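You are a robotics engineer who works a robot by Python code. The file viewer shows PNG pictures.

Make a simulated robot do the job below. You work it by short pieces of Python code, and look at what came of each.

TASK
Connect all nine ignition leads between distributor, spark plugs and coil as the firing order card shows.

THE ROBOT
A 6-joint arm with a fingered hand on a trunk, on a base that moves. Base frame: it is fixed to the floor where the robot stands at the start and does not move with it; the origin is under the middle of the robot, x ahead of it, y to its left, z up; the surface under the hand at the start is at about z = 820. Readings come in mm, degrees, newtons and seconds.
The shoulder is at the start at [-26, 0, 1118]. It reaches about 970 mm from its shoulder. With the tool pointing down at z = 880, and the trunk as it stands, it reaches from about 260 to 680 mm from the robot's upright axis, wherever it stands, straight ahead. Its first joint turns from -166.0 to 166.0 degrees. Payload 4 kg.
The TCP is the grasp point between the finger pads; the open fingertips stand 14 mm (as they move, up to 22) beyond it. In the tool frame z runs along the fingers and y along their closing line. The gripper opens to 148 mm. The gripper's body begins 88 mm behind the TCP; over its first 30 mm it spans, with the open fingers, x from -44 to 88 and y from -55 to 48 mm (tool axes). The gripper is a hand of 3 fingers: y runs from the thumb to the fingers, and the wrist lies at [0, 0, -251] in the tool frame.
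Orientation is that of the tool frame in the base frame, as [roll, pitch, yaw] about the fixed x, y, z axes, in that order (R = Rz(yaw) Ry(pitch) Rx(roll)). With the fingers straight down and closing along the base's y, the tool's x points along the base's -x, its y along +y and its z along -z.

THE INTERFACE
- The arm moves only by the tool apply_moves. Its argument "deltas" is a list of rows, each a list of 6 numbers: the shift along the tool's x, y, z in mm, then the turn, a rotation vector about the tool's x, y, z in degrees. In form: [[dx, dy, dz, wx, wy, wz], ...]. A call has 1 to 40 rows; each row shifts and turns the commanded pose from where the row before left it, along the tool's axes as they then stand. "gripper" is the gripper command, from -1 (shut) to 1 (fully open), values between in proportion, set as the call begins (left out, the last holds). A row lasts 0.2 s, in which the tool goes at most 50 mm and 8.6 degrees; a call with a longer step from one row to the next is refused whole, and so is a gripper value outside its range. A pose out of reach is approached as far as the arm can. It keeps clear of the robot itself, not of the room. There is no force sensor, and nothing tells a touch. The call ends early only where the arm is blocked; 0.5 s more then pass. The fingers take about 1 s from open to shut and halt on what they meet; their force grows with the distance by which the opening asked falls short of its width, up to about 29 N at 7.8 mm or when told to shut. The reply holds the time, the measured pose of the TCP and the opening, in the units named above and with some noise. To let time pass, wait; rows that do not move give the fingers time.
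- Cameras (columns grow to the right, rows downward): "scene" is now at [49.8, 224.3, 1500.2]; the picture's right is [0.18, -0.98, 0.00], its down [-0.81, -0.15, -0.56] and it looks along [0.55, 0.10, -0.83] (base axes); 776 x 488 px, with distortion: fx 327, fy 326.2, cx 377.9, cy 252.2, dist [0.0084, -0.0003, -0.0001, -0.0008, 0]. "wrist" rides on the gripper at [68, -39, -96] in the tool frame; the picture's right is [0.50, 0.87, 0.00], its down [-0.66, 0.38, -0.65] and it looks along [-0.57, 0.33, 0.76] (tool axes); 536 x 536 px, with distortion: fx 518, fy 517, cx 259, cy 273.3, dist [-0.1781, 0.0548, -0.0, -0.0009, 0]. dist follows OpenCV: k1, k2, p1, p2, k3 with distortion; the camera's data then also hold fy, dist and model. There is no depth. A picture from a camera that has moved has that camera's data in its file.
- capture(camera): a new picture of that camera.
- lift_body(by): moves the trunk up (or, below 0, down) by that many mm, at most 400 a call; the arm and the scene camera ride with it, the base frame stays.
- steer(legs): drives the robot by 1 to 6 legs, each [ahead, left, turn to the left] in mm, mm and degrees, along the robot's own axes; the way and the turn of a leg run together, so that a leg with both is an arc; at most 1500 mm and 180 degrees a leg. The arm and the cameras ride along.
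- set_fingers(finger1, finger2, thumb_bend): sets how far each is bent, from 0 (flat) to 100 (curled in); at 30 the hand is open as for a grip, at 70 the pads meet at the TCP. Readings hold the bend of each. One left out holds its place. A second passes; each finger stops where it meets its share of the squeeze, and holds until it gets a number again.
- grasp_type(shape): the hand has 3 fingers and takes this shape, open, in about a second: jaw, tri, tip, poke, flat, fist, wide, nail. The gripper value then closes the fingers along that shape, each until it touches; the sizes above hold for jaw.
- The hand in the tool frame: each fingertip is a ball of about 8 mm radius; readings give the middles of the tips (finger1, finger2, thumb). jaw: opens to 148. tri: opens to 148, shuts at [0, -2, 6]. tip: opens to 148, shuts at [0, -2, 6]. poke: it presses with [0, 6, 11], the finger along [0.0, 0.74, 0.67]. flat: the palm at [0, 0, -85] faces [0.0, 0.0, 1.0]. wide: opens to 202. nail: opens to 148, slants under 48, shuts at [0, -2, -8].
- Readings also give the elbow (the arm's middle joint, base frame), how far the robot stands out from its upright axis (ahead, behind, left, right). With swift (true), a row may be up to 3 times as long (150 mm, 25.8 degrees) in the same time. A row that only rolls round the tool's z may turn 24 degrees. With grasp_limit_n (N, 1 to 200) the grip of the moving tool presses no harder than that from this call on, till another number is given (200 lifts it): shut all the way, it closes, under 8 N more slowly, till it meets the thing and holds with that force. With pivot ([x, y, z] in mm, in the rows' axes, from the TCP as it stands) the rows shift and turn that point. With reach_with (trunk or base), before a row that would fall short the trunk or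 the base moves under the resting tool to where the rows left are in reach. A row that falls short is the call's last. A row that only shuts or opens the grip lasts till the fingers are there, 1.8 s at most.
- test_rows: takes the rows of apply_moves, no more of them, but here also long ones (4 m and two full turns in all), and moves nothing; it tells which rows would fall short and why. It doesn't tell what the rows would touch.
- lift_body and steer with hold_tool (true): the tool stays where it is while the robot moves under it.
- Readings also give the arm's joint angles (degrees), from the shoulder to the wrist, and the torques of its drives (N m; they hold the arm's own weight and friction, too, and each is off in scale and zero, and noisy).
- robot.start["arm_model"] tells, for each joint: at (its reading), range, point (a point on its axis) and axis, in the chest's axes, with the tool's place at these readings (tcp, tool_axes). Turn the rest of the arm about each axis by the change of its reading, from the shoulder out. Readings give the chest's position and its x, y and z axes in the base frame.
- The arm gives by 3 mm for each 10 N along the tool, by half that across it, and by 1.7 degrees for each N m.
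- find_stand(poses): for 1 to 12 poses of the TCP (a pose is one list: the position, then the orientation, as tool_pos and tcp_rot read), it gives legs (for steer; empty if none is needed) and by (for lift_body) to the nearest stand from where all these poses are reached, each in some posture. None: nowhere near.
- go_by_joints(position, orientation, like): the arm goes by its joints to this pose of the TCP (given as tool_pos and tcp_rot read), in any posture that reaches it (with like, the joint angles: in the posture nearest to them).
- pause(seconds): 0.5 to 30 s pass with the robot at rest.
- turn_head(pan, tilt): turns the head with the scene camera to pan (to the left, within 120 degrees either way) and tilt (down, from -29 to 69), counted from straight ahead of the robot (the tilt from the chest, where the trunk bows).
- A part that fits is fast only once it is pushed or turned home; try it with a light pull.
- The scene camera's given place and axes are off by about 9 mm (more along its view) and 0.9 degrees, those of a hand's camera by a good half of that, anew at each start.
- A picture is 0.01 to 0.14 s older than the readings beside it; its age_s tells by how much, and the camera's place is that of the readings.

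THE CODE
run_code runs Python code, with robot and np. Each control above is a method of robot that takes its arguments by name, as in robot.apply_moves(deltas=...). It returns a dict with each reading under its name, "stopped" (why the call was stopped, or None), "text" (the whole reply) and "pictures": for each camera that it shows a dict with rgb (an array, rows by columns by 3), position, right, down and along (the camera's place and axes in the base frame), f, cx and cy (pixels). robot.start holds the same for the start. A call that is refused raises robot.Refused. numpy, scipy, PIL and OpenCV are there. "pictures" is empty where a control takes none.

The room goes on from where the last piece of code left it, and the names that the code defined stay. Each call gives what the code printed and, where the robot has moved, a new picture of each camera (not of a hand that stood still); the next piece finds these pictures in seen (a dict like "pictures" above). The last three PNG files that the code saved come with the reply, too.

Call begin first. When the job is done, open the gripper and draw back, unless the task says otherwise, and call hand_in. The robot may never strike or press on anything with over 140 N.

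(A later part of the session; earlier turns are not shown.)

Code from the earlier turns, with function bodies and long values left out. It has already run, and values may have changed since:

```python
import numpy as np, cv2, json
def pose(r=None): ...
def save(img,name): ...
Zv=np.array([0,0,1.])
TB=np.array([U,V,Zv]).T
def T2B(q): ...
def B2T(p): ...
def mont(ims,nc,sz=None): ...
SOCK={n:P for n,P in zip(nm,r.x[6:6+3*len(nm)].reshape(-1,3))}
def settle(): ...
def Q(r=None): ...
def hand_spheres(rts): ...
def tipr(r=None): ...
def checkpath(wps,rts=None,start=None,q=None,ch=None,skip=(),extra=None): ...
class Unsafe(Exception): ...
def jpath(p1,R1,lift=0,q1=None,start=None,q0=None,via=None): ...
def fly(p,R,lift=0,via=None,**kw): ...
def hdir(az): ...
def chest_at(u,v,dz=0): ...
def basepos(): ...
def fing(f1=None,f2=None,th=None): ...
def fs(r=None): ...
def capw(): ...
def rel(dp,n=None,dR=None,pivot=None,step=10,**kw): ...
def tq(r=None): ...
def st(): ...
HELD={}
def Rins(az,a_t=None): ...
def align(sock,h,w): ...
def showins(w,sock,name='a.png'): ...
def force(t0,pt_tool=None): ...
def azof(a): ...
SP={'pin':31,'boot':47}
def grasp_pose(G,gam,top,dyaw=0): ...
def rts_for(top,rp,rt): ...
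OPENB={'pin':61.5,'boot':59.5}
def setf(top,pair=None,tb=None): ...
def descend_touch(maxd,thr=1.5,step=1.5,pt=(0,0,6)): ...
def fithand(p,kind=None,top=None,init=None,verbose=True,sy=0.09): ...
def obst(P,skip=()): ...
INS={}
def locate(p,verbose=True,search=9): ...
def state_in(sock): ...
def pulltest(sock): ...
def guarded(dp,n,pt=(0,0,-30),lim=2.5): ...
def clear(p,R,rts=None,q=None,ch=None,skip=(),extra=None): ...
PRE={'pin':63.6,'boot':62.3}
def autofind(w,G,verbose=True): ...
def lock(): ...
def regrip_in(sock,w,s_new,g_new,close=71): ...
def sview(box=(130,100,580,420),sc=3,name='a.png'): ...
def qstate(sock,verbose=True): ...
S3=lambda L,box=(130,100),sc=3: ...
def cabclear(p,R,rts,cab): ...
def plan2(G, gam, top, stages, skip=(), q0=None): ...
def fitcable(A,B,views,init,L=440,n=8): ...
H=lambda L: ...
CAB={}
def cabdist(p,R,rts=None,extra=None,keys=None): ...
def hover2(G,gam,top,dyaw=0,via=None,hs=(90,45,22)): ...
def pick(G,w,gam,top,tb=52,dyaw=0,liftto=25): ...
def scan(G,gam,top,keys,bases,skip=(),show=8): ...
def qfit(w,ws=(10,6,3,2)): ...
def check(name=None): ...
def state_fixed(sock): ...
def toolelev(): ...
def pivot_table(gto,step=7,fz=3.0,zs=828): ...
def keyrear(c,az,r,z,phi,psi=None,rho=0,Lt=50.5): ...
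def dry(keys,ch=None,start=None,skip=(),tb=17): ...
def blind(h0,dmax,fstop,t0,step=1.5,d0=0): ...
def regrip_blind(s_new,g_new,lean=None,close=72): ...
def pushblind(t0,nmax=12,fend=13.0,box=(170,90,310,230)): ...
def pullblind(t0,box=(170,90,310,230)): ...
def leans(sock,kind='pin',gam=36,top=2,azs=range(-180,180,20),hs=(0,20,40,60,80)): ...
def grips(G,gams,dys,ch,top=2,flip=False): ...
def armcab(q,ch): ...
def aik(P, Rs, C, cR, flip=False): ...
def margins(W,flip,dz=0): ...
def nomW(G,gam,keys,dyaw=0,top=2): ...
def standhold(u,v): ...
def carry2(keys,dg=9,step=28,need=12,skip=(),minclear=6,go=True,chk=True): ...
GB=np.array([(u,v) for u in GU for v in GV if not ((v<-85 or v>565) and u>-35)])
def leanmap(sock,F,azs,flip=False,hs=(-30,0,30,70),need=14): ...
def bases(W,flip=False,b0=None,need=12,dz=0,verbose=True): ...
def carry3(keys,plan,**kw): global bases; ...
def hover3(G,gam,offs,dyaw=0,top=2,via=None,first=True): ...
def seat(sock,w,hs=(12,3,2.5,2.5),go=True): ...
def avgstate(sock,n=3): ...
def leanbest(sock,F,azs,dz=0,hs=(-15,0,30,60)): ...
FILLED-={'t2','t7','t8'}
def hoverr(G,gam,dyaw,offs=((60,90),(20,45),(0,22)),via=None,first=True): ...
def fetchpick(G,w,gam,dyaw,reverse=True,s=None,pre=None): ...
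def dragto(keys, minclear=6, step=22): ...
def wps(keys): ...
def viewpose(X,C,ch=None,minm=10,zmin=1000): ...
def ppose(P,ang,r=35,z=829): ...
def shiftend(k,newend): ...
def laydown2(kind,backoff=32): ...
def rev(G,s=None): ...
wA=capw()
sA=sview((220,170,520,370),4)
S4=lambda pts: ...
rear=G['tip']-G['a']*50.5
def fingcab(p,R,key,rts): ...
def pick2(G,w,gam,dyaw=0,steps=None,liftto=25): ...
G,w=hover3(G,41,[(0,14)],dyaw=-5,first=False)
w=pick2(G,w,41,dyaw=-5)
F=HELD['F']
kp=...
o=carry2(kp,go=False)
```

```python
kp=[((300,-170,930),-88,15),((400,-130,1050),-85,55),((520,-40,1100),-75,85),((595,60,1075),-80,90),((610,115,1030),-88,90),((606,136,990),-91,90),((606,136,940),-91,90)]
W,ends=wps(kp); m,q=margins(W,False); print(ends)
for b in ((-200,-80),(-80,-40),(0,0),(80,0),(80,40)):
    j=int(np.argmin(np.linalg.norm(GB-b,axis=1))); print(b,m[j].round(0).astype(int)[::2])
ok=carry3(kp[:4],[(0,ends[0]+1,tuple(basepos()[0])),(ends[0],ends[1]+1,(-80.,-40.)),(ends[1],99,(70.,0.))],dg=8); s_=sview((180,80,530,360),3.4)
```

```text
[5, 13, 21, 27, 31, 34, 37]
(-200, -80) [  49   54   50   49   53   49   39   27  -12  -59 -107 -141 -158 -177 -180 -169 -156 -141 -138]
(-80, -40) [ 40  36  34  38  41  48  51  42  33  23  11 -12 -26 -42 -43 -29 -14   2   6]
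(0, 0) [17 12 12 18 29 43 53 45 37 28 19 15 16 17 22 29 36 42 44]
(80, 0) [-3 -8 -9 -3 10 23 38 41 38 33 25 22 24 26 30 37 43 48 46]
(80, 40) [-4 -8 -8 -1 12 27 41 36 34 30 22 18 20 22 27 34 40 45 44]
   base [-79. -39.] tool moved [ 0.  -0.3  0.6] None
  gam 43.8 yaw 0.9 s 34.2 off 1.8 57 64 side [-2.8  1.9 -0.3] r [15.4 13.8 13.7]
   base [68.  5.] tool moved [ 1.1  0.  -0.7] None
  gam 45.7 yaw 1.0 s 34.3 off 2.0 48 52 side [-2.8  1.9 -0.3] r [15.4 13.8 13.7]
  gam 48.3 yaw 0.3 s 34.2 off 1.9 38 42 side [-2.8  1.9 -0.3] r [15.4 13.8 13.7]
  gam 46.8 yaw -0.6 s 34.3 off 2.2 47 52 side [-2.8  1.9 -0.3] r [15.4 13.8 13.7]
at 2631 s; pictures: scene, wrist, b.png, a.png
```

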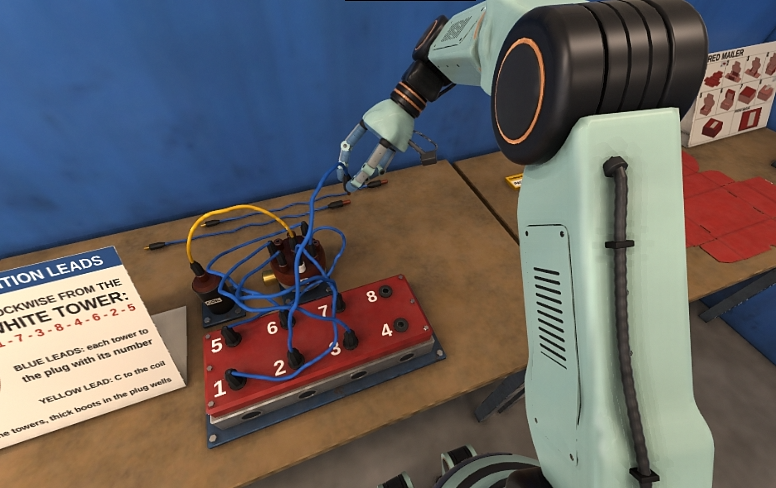

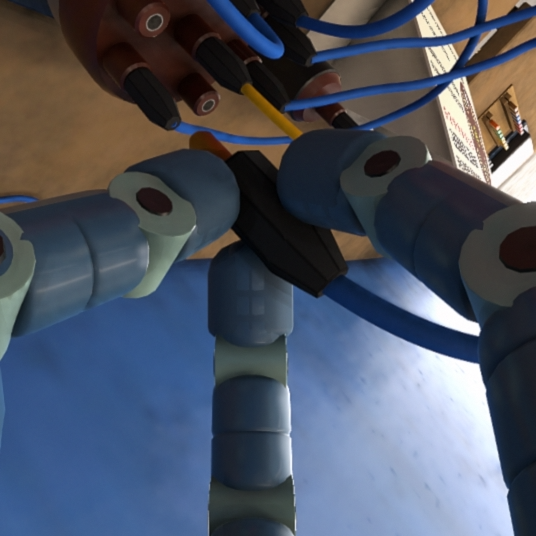

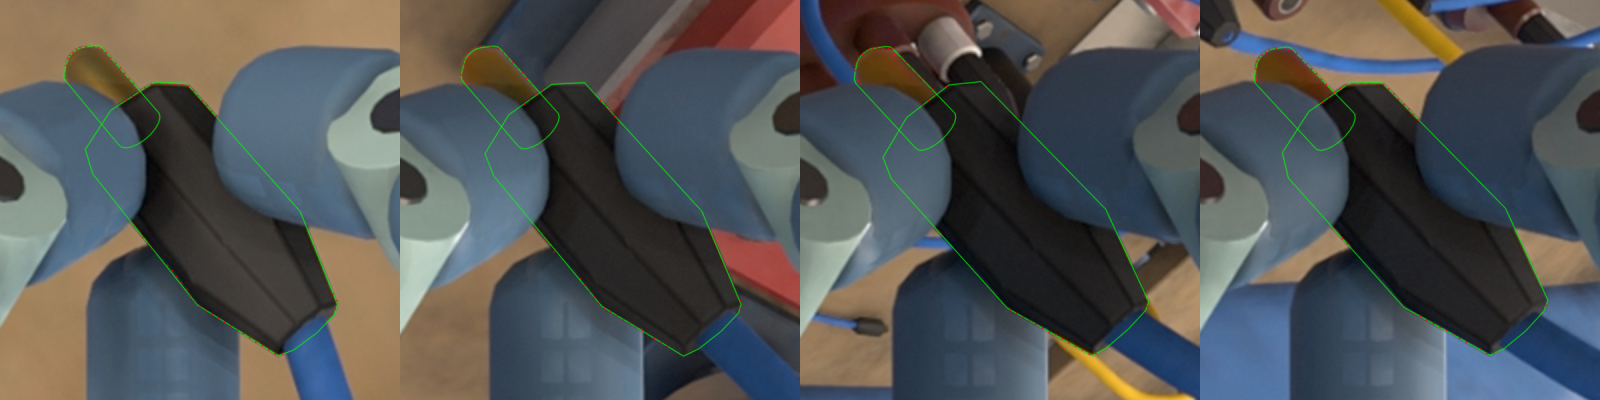

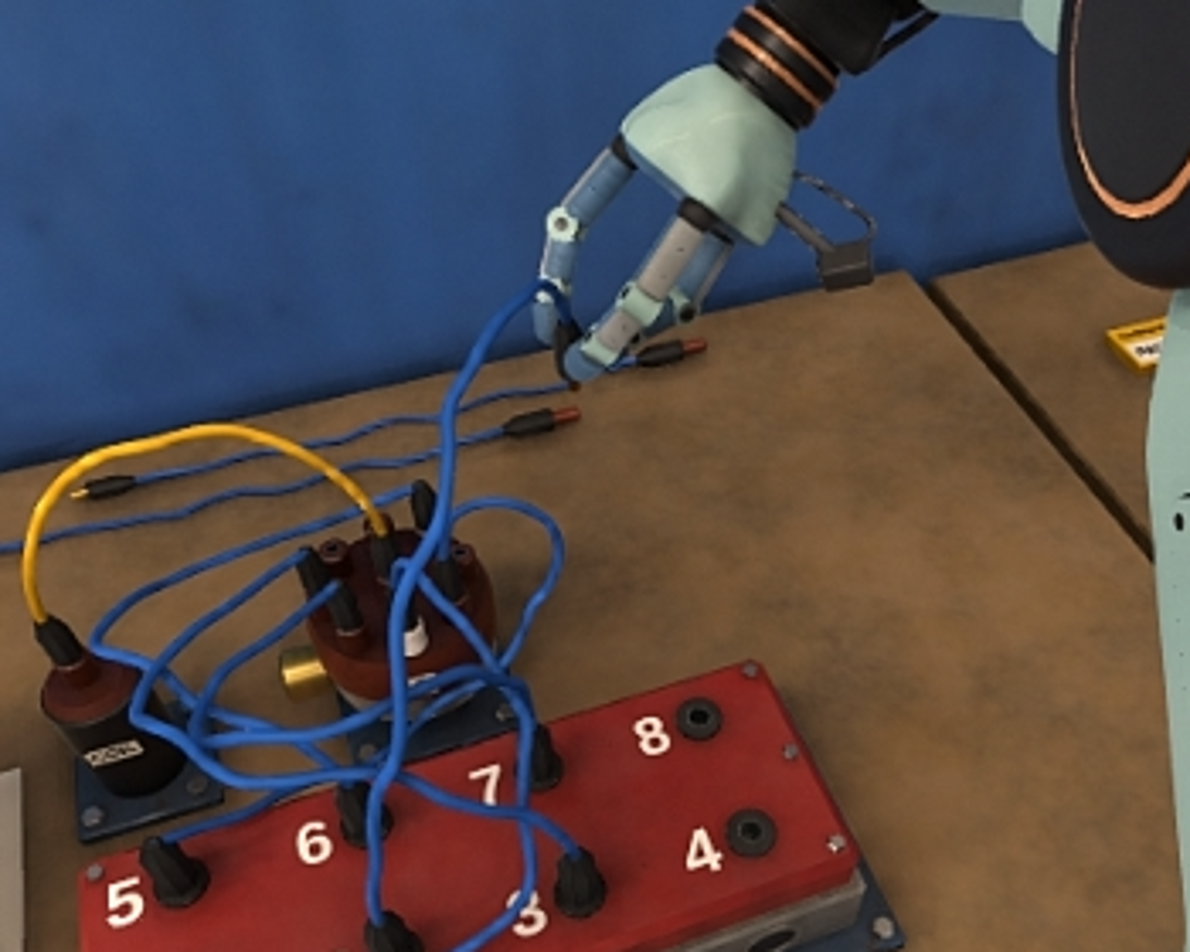

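```python
ok=carry3(kp[4:6],[(0,99,tuple(basepos()[0]))],dg=8,minclear=2); w=qstate('t2'); ims=[w['rgb']]
for h in (20,):
    if HELD['F']['inl']>0.7*HELD['F']['n'] and HELD['F']['n']>=30 and w['nr']>0:
        align('t2',h,w); Fold=HELD['F']; w=qstate('t2'); ims.append(w['rgb'])
save(mont(ims,len(ims),(500,500)),'a.png'); print(azof(-pose()[1][:,2]))
```

```text
gam 46.3 yaw -0.4 s 34.3 off 2.2 49 55 side [-2.8  1.9 -0.3] r [15.4 13.8 13.7]
  gam 45.6 yaw -0.3 s 34.3 off 2.2 50 58 side [-2.8  1.9 -0.3] r [15.4 13.8 13.7]
g 45.7 yaw -0.3 s 34.3 off 2.3 52 58 e [ 1.09  2.46 34.94] tilt [-0.19  1.36] rings 2 cpu 1.2 0.1
g 45.0 yaw -0.4 s 34.3 off 2.3 53 57 e [-0.44  0.03 21.03] tilt [0.03 0.97] rings 1 cpu 1.0 0.1
-90.91102613251152
at 2635 s; pictures: scene, wrist, b.png, a.png
```

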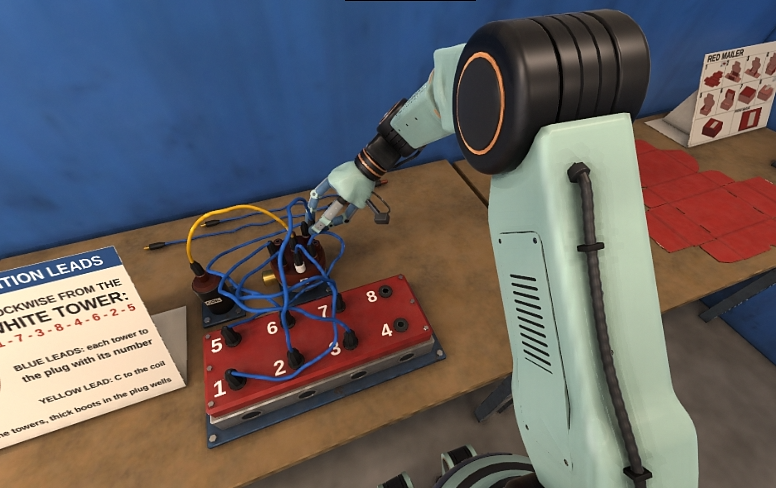

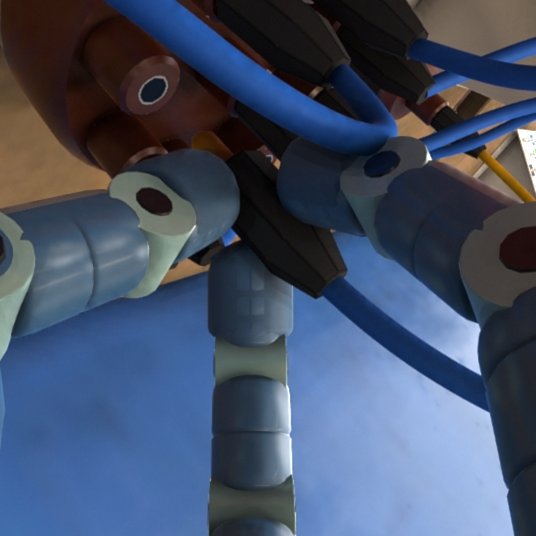

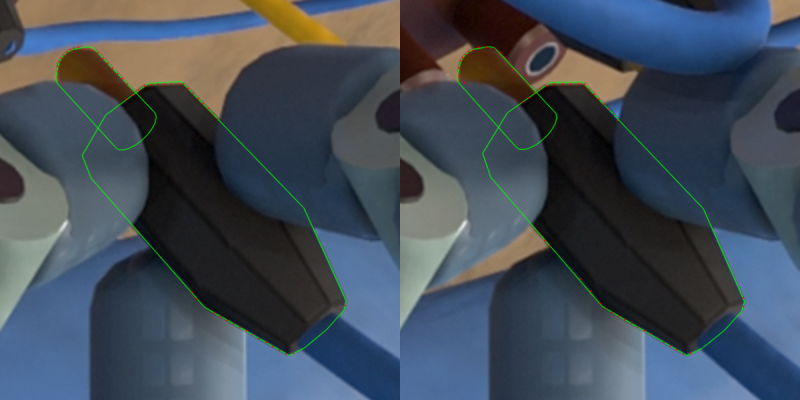

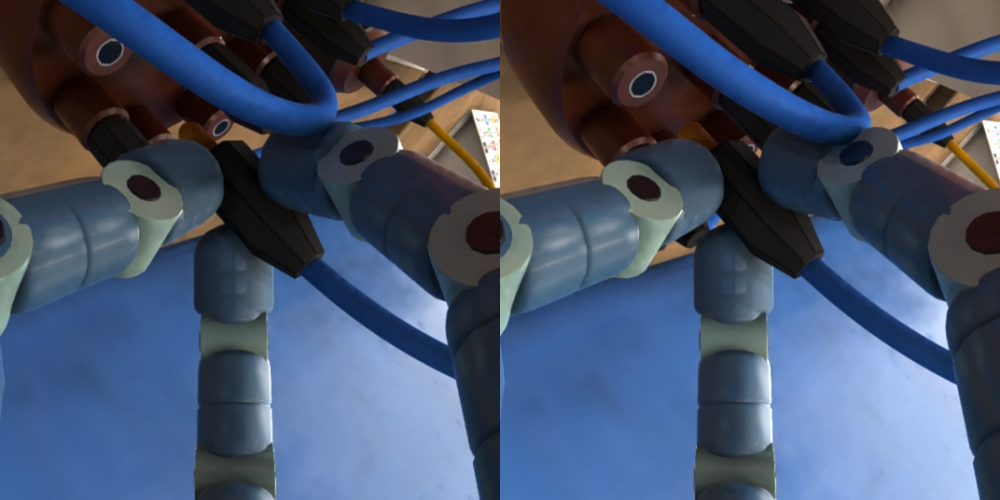

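```python
ims=[]; t00=tq()
for h in (10,3.2):
    assert HELD['F']['inl']>0.7*HELD['F']['n'] and HELD['F']['n']>=30 and w['nr']>0
    w['e']=w['e']*[0.8,0.8,1]; align('t2',h,w); Fold=HELD['F']; w=qstate('t2'); ims.append(w['rgb']); print(force(t00))
save(mont(ims,len(ims),(500,500)),'b.png'); save(showins(w,'t2',None),'a.png')
```

```text
g 44.8 yaw -0.2 s 34.2 off 2.1 46 53 e [0.16 0.98 8.87] tilt [-0.15 -0.14] rings 1 cpu 1.1 0.1
[ 0.41  1.34 -1.32]
g 45.5 yaw -0.2 s 34.2 off 2.2 42 56 e [-0.43 -1.05  3.35] tilt [-0.17 -0.86] rings 1 cpu 1.3 0.1
[ 0.53  1.51 -1.52]
at 2637 s; pictures: scene, wrist, b.png, a.png
```

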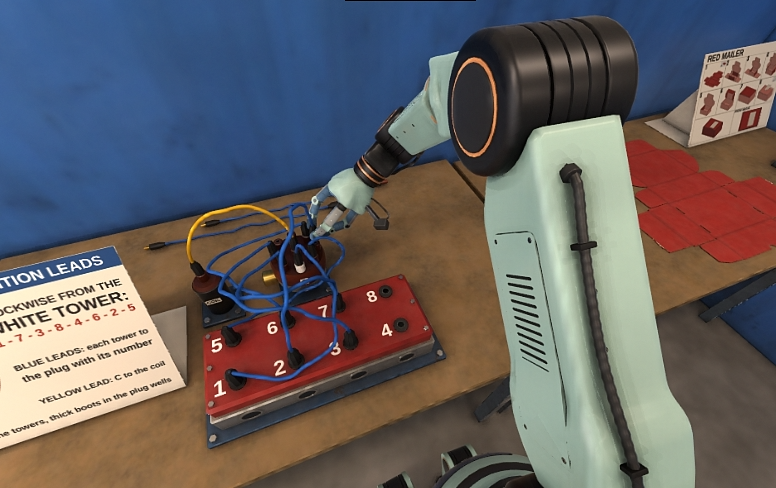

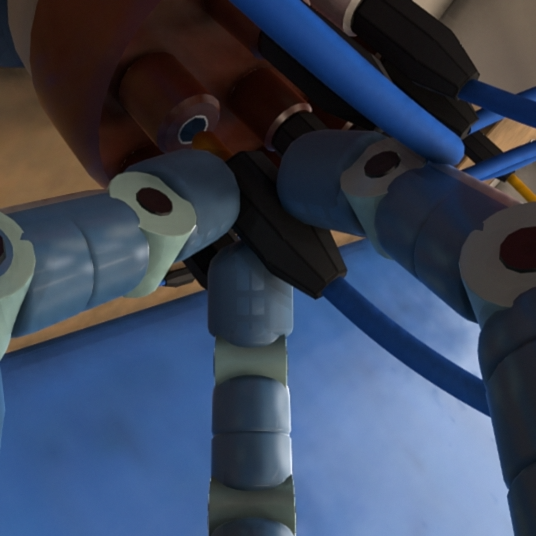

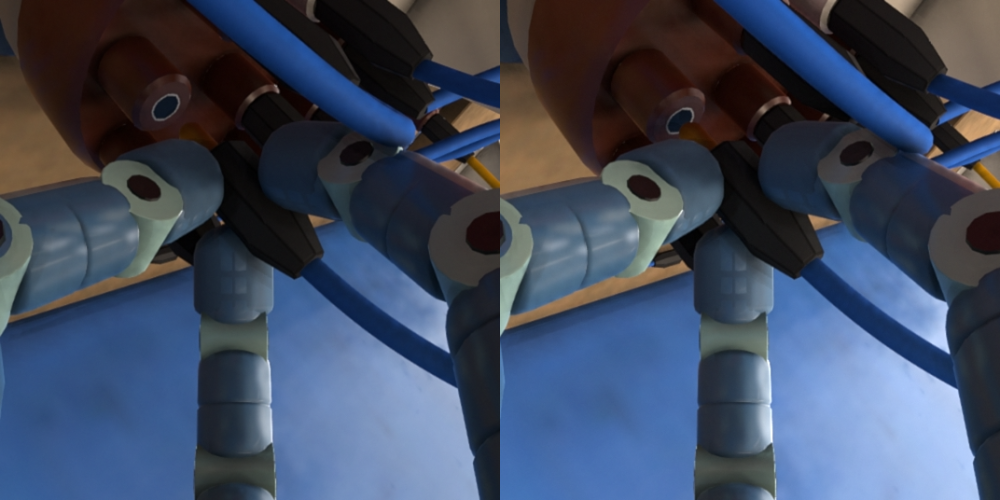

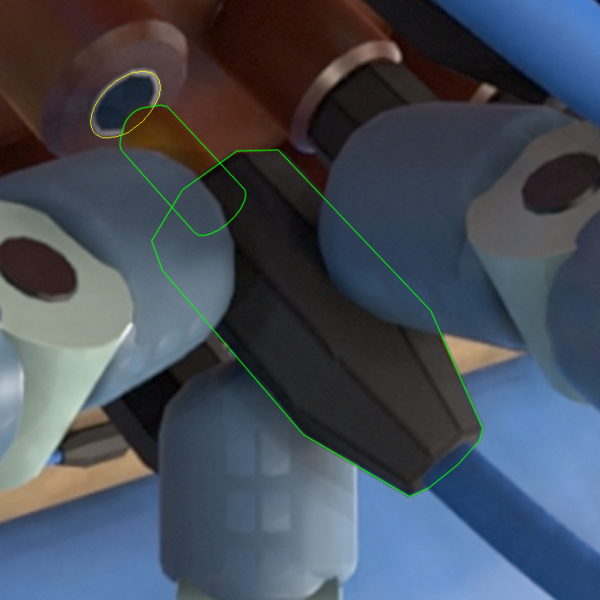

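```python
rel(-w['e']*[0.55,0.55,0]); settle(); w=qstate('t2')
if np.linalg.norm(w['e'][:2])<1.2:
    INS.update(t0=tq(),F0=HELD['F']); d,dep,Fo=blind(w['e'][2],9,7.5,INS['t0']); w=state_in('t2'); w=state_in('t2'); print(B2T(w['e']),HELD['F']['s'],HELD['F']['g'],HELD['F']['inl'],HELD['F']['n']); save(showins(w,'t2',None),'a.png')
```

```text
g 45.3 yaw -0.3 s 34.2 off 2.1 46 58 e [-0.02  0.11  2.39] tilt [-0.06 -0.59] rings 1 cpu 1.2 0.1
1.5/-0.9:-0.0N(-0.0,-0.0) 3.0/0.6:-0.2N(0.1,0.1) 4.5/2.1:-0.2N(0.1,0.2) 6.0/3.6:-0.1N(-0.4,0.4) 7.5/4.4:1.5N(-0.4,-0.1) 9.0/5.3:3.0N(-0.4,-0.2) 10.5/6.3:4.0N(0.0,-0.4) 12.0/8.2:3.0N(-0.2,-0.4) 13.5/9.4:3.8N(-0.2,-0.2)
[-0.61  1.19 -8.06] 33.68634161184063 45.30524388611443 38 40
at 2648 s; pictures: scene, wrist, a.png
```

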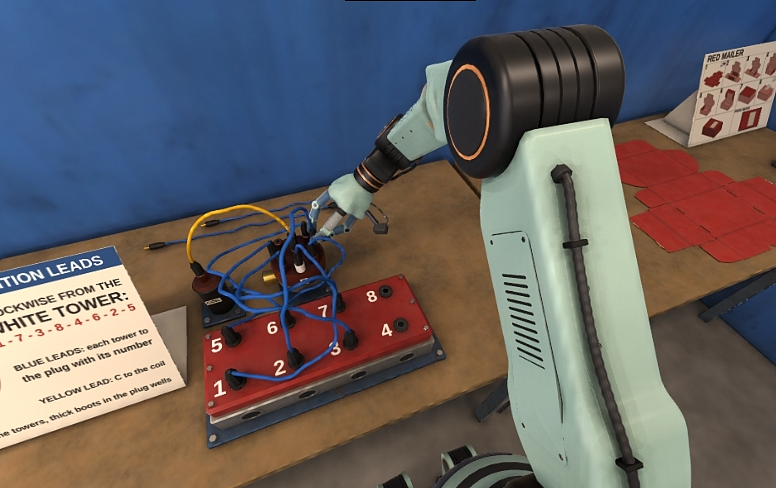

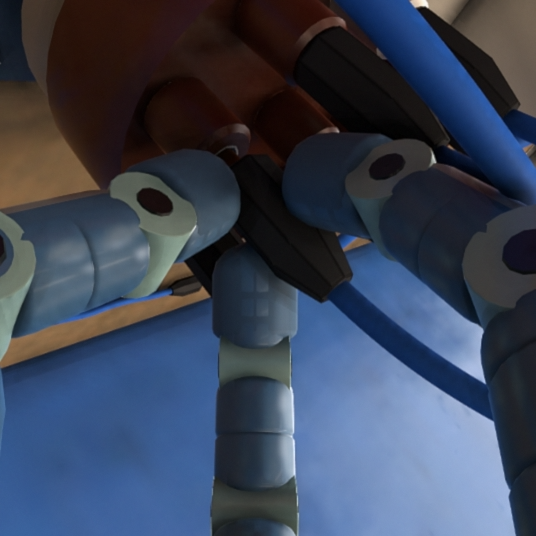

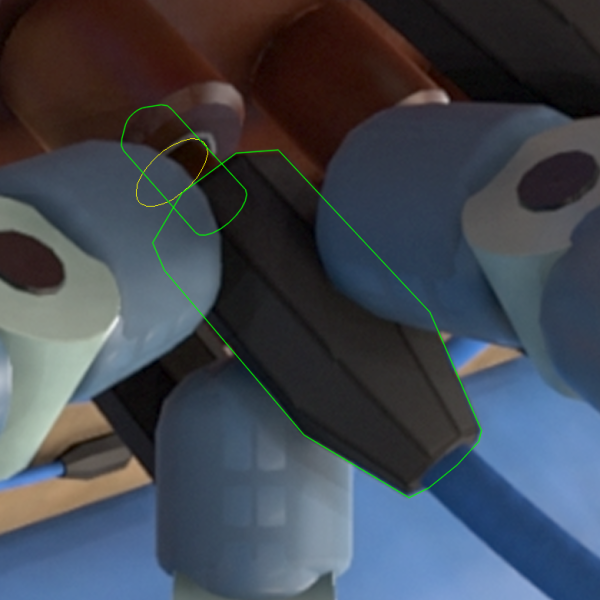

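```python
import inspect
print(force(INS['t0'])); fs(); w=state_in('t2'); print(B2T(w['e']),HELD['F']['g'],HELD['F']['s'],HELD['F']['inl'],HELD['F']['n'])
save(showins(w,'t2',None),'a.png')
r=robot.capture(camera='scene'); save(r['pictures']['scene']['rgb'],'c.png')
```

```text
[-0.24 -0.25  3.76]
bend [65.0, 66.0, 67.0] r [16.62 14.35 12.5 ] z [8.  7.9 5.8] side [-2.21  0.55 -0.4 ] gap 9.9
[-0.58  1.16 -8.06] 45.31146437168109 33.6910359895868 35 39
at 2648 s; pictures: a.png, c.png
```

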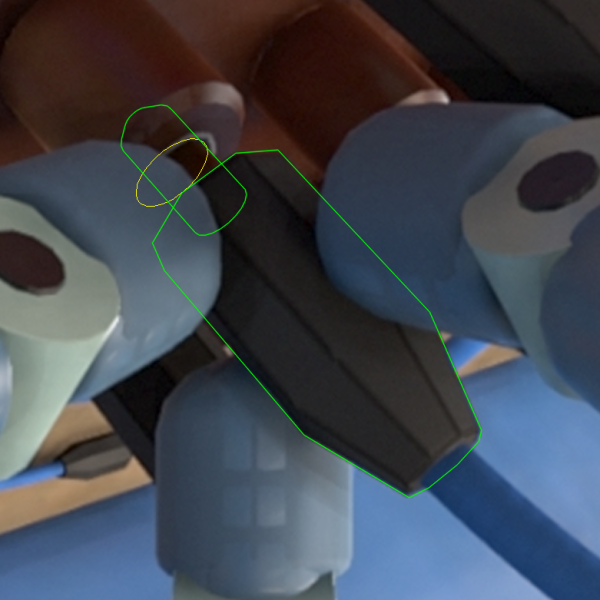

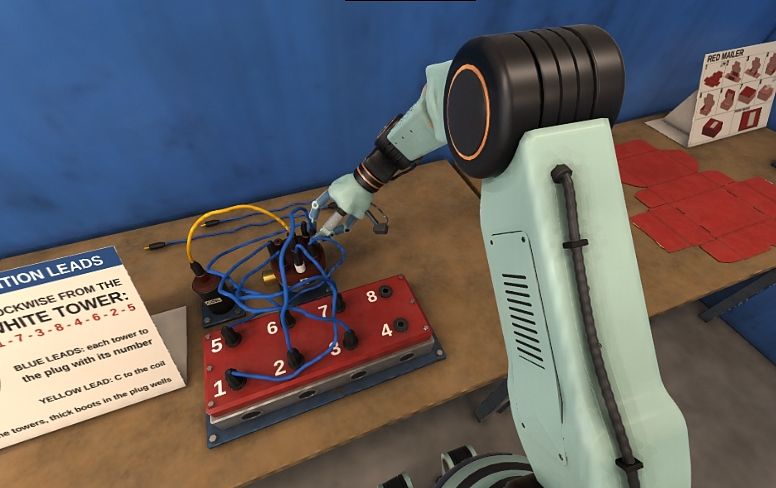

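```python
rel([0,0,-1.2]); settle(); print(force(INS['t0'])); w=state_in('t2'); print(B2T(w['e']),HELD['F']['g'],HELD['F']['s'])
Fo=force(INS['t0']); rel([0,0,float(np.clip((Fo[2]-1.5)/2.4,0,3))]); settle(); print(force(INS['t0']))
w=state_in('t2'); print(B2T(w['e']),HELD['F']['g'],HELD['F']['s'])
fing(None,None,64); settle()
w=regrip_in('t2',w,38,35,close=72)
save(showins(w,'t2',None),'a.png')
```

```text
[ 0.3  -0.29  5.06]
[ 0.78  0.68 -9.17] 46.138220389631776 33.31901898305528
[0.18 0.02 2.85]
[ 0.67  0.57 -9.24] 45.70414140996555 33.63349333939147
shift [-0.76 -0.12  3.84] (-0.2, 'in_t6', 9)
bend [66.0, 65.0, 64.0] r [14.66 14.96 19.1 ] z [7.6 8.4 5.9] side [-2.    3.09  0.  ] gap 12.4
e [-0.29  0.8  -9.41] g 34.6 s 40.4 25 28 F [-0.66  0.18  7.07]
at 2657 s; pictures: scene, wrist, a.png
```

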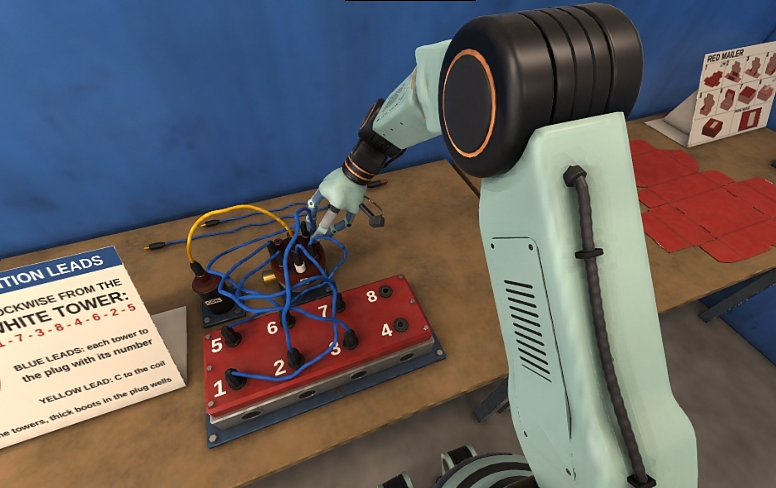

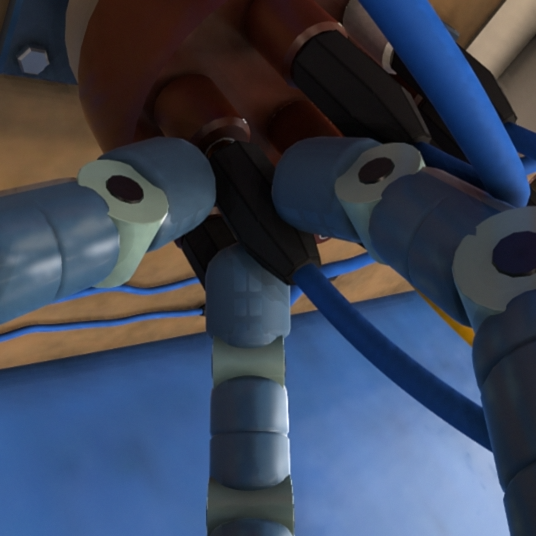

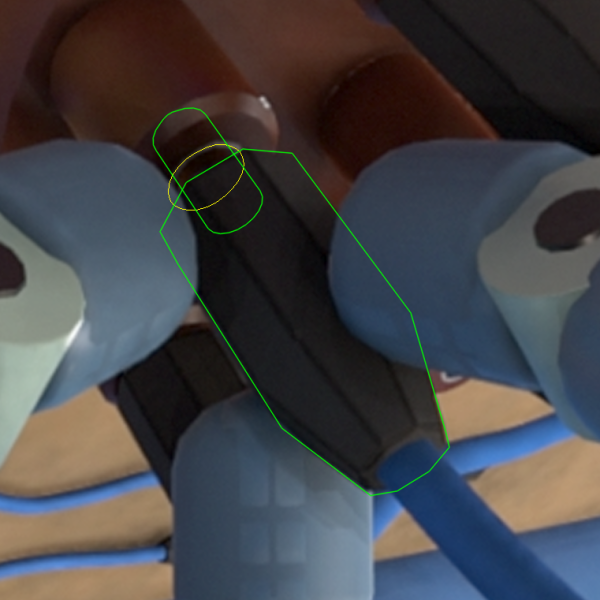

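```python
c=pushblind(INS['t0'],nmax=9); w=state_in('t2'); w=state_in('t2'); print(c,B2T(w['e']),HELD['F']['g'],HELD['F']['s'],HELD['F']['inl'],HELD['F']['n']); save(showins(w,'t2',None),'a.png')
```

```text
9.0 10.9 13.1 14.6 15.6 12.6 CLICK 14.8 [-0.78  0.44 14.8 ]
bend [66.0, 65.0, 64.0] r [14.61 16.01 19.1 ] z [8.  9.1 5.9] side [-0.7   0.47  0.  ] gap 13.9
True [  0.98  -0.7  -14.96] 34.9533540126215 38.929089103158084 39 47
at 2663 s; pictures: scene, wrist, b.png, a.png
```

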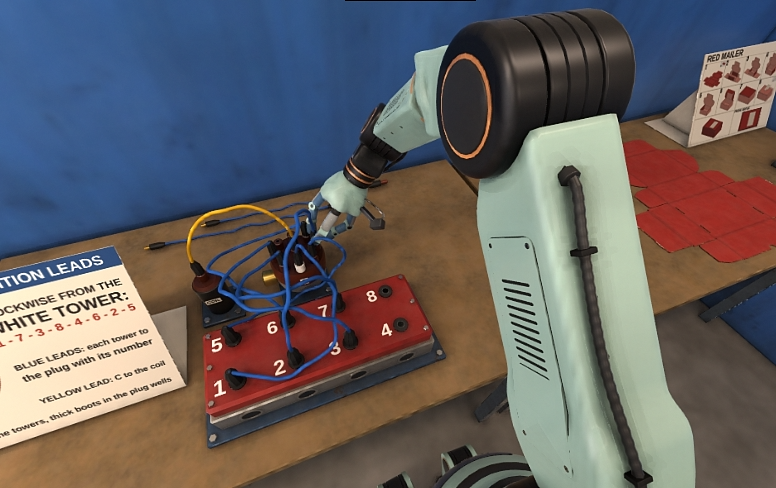

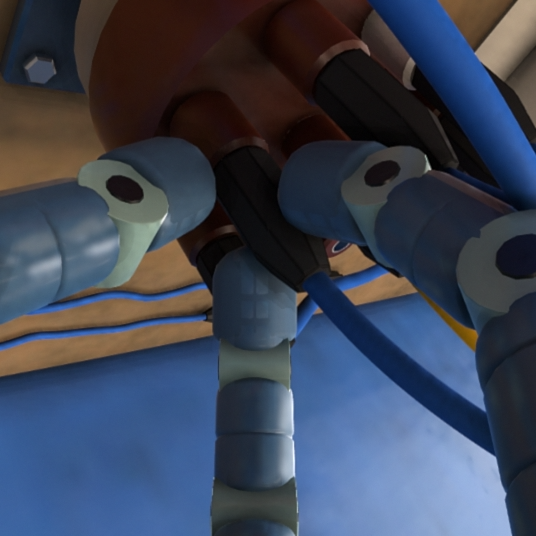

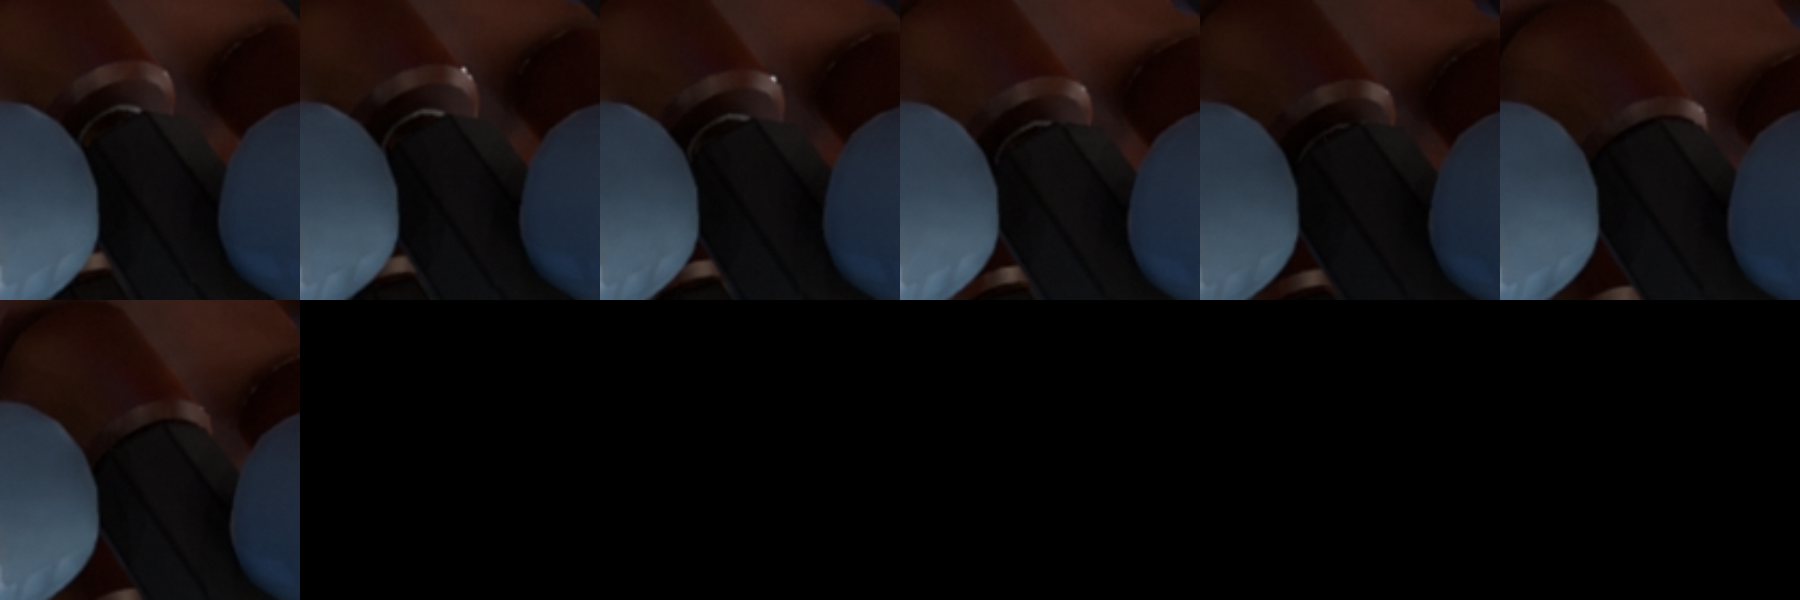

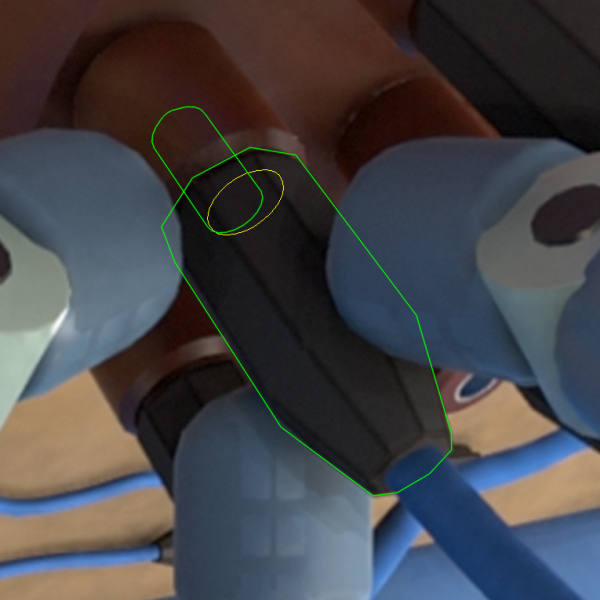

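```python
ok=pulltest('t2'); print(ok, force(INS['t0'])); fs()
```

```text
pull 16.6:8.1N 15.7:3.7N 15.4:-1.7N 15.0:-3.7N holds | now 15.2:4.2N
True [-0.32  2.    4.16]
bend [66.0, 65.0, 64.0] r [13.67 14.87 19.1 ] z [8.3 8.3 5.9] side [-2.93  2.24  0.  ] gap 11.9
at 2669 s; pictures: scene, wrist
```

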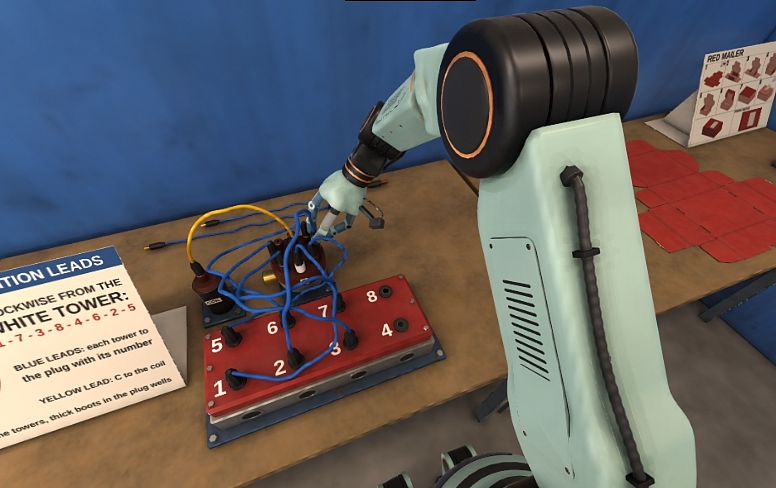

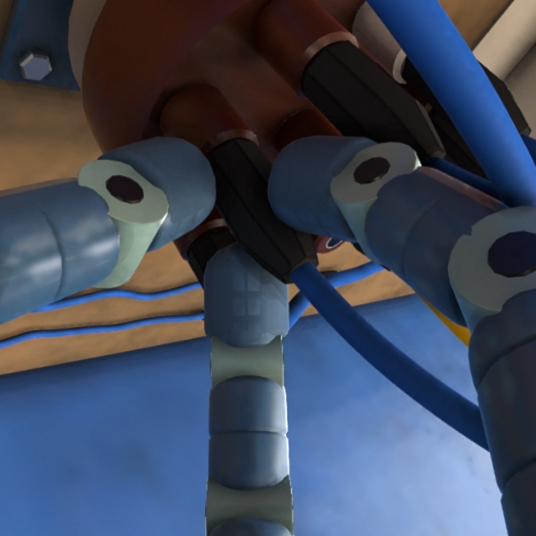

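```python
rel([0,0,1.2]); fing(63.6,63.6,64); settle(); FILLED.add('t2'); HELD.pop('F',None); fs()
ok=guarded(Zv*24,4,lim=3.5); print(ok)
p,R=pose(); print(B2T(p),B2T(R[:,2]))
```

```text
bend [63.0, 63.0, 64.0] r [19.45 21.11 19.1 ] z [5.9 5.3 5.9] side [ 0.09 -0.97  0.  ] gap 18.9
True
[ 605.72  125.93 1007.8 ] [ 0.01  0.58 -0.82]
at 2676 s; pictures: scene, wrist
```

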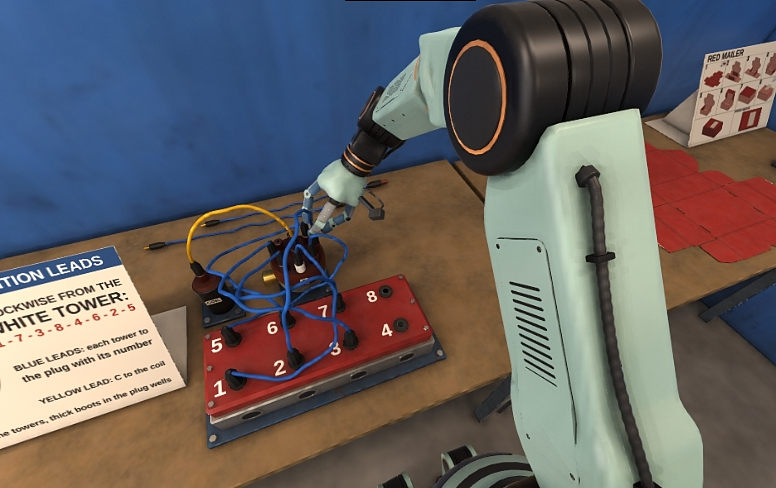

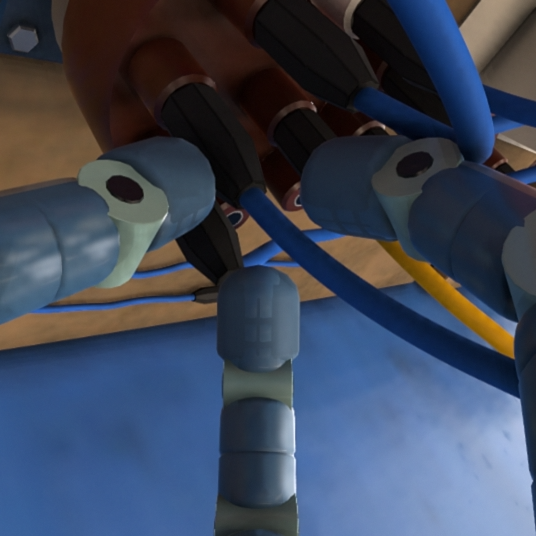

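```python
p,R=pose(); ok=guarded(-R[:,2]*30+Zv*4,3,lim=3.5); print(ok)
if ok:
    fing(60,60,60); ok=guarded(-R[:,2]*70,3,lim=4); print(ok)
print(B2T(pose()[0]))
```

```text
True
True
[ 605.43   67.33 1092.2 ]
at 2685 s; pictures: scene, wrist
```

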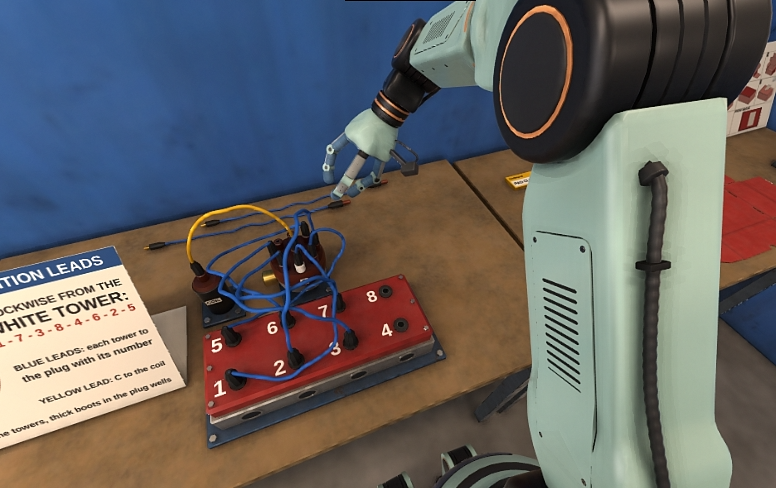

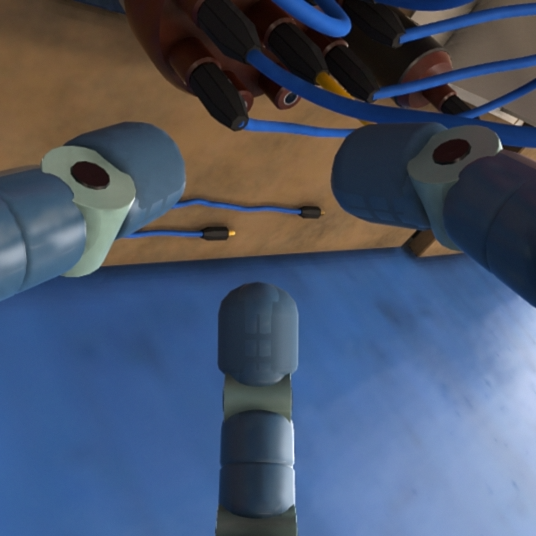

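```python
s1=sview((130,140,450,420),4,'a.png')
print(basepos(),Q())
```

```text
(array([67.71,  4.75]), 0.1999999999999993) [   8.6   25.    82.3   37.8   73.9 -111.7]
at 2685 s; pictures: a.png
```

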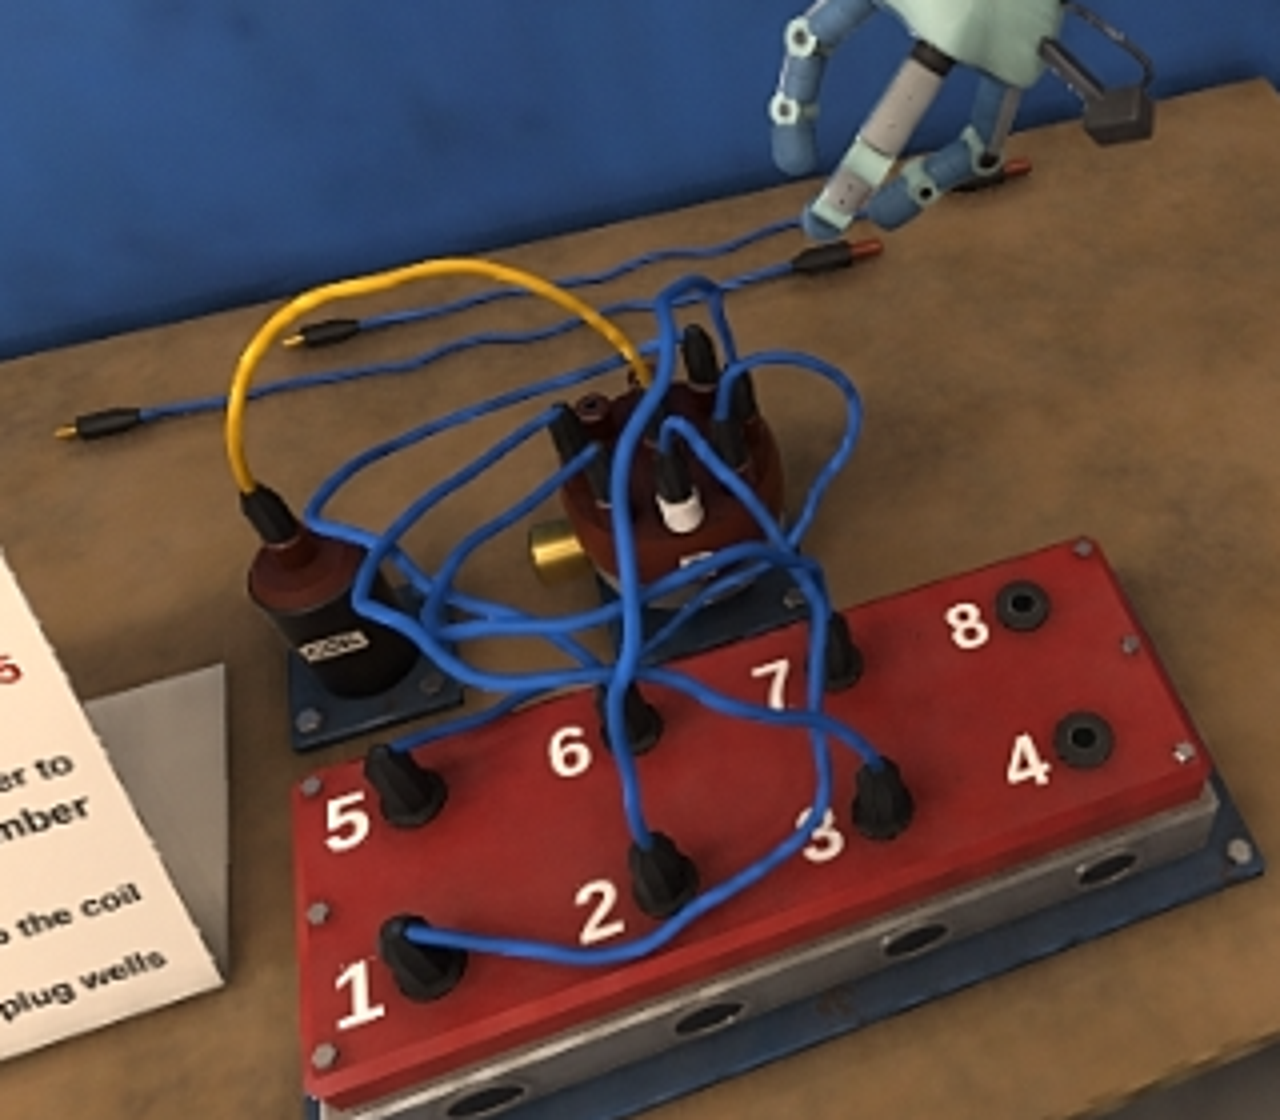

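```python
o=viewpose((540,190,1000),(560,-130,1220),zmin=1080)
for x in o[:6]: print(round(x[0]),B2T(x[1]),x[3].round(0))
x=o[0]; print(checkpath(jpath(x[1],x[2]))['clear'], [cabdist(a,b)['y'] for a,b in jpath(x[1],x[2])])
```

```text
38 [ 551.41  -30.73 1147.76] [  11.   25.   68.   14.   98. -149.]
50 [ 552.34  -30.96 1147.34] [  11.   18.   78.   15.   85. -162.]
121 [ 556.71  -27.17 1152.45] [ 32.  30. 104.  83. 101.   9.]
132 [ 557.27  -27.64 1151.71] [ 33.  23. 111.  85.  92.  20.]
145 [ 557.6   -28.19 1150.89] [ 33.  17. 115.  86.  82.  33.]
160 [ 557.65  -28.78 1150.03] [ 32.  11. 118.  84.  72.  49.]
(114.1, 'in_t2', 8) [(143, 8), (177, 8), (216, 8)]
at 2685 s; pictures: none, as the robot has not moved
```

```python
setf(2,30,30); fly(x[1],x[2],step=30); settle(); wa=locate(capw(),False) if False else capw(); save(cv2.resize(wa['rgb'],(1072,1072),interpolation=cv2.INTER_CUBIC),'b.png'); s1=sview((130,140,450,420),4,'a.png')
```

```text
at 2690 s; pictures: scene, wrist, b.png, a.png
```

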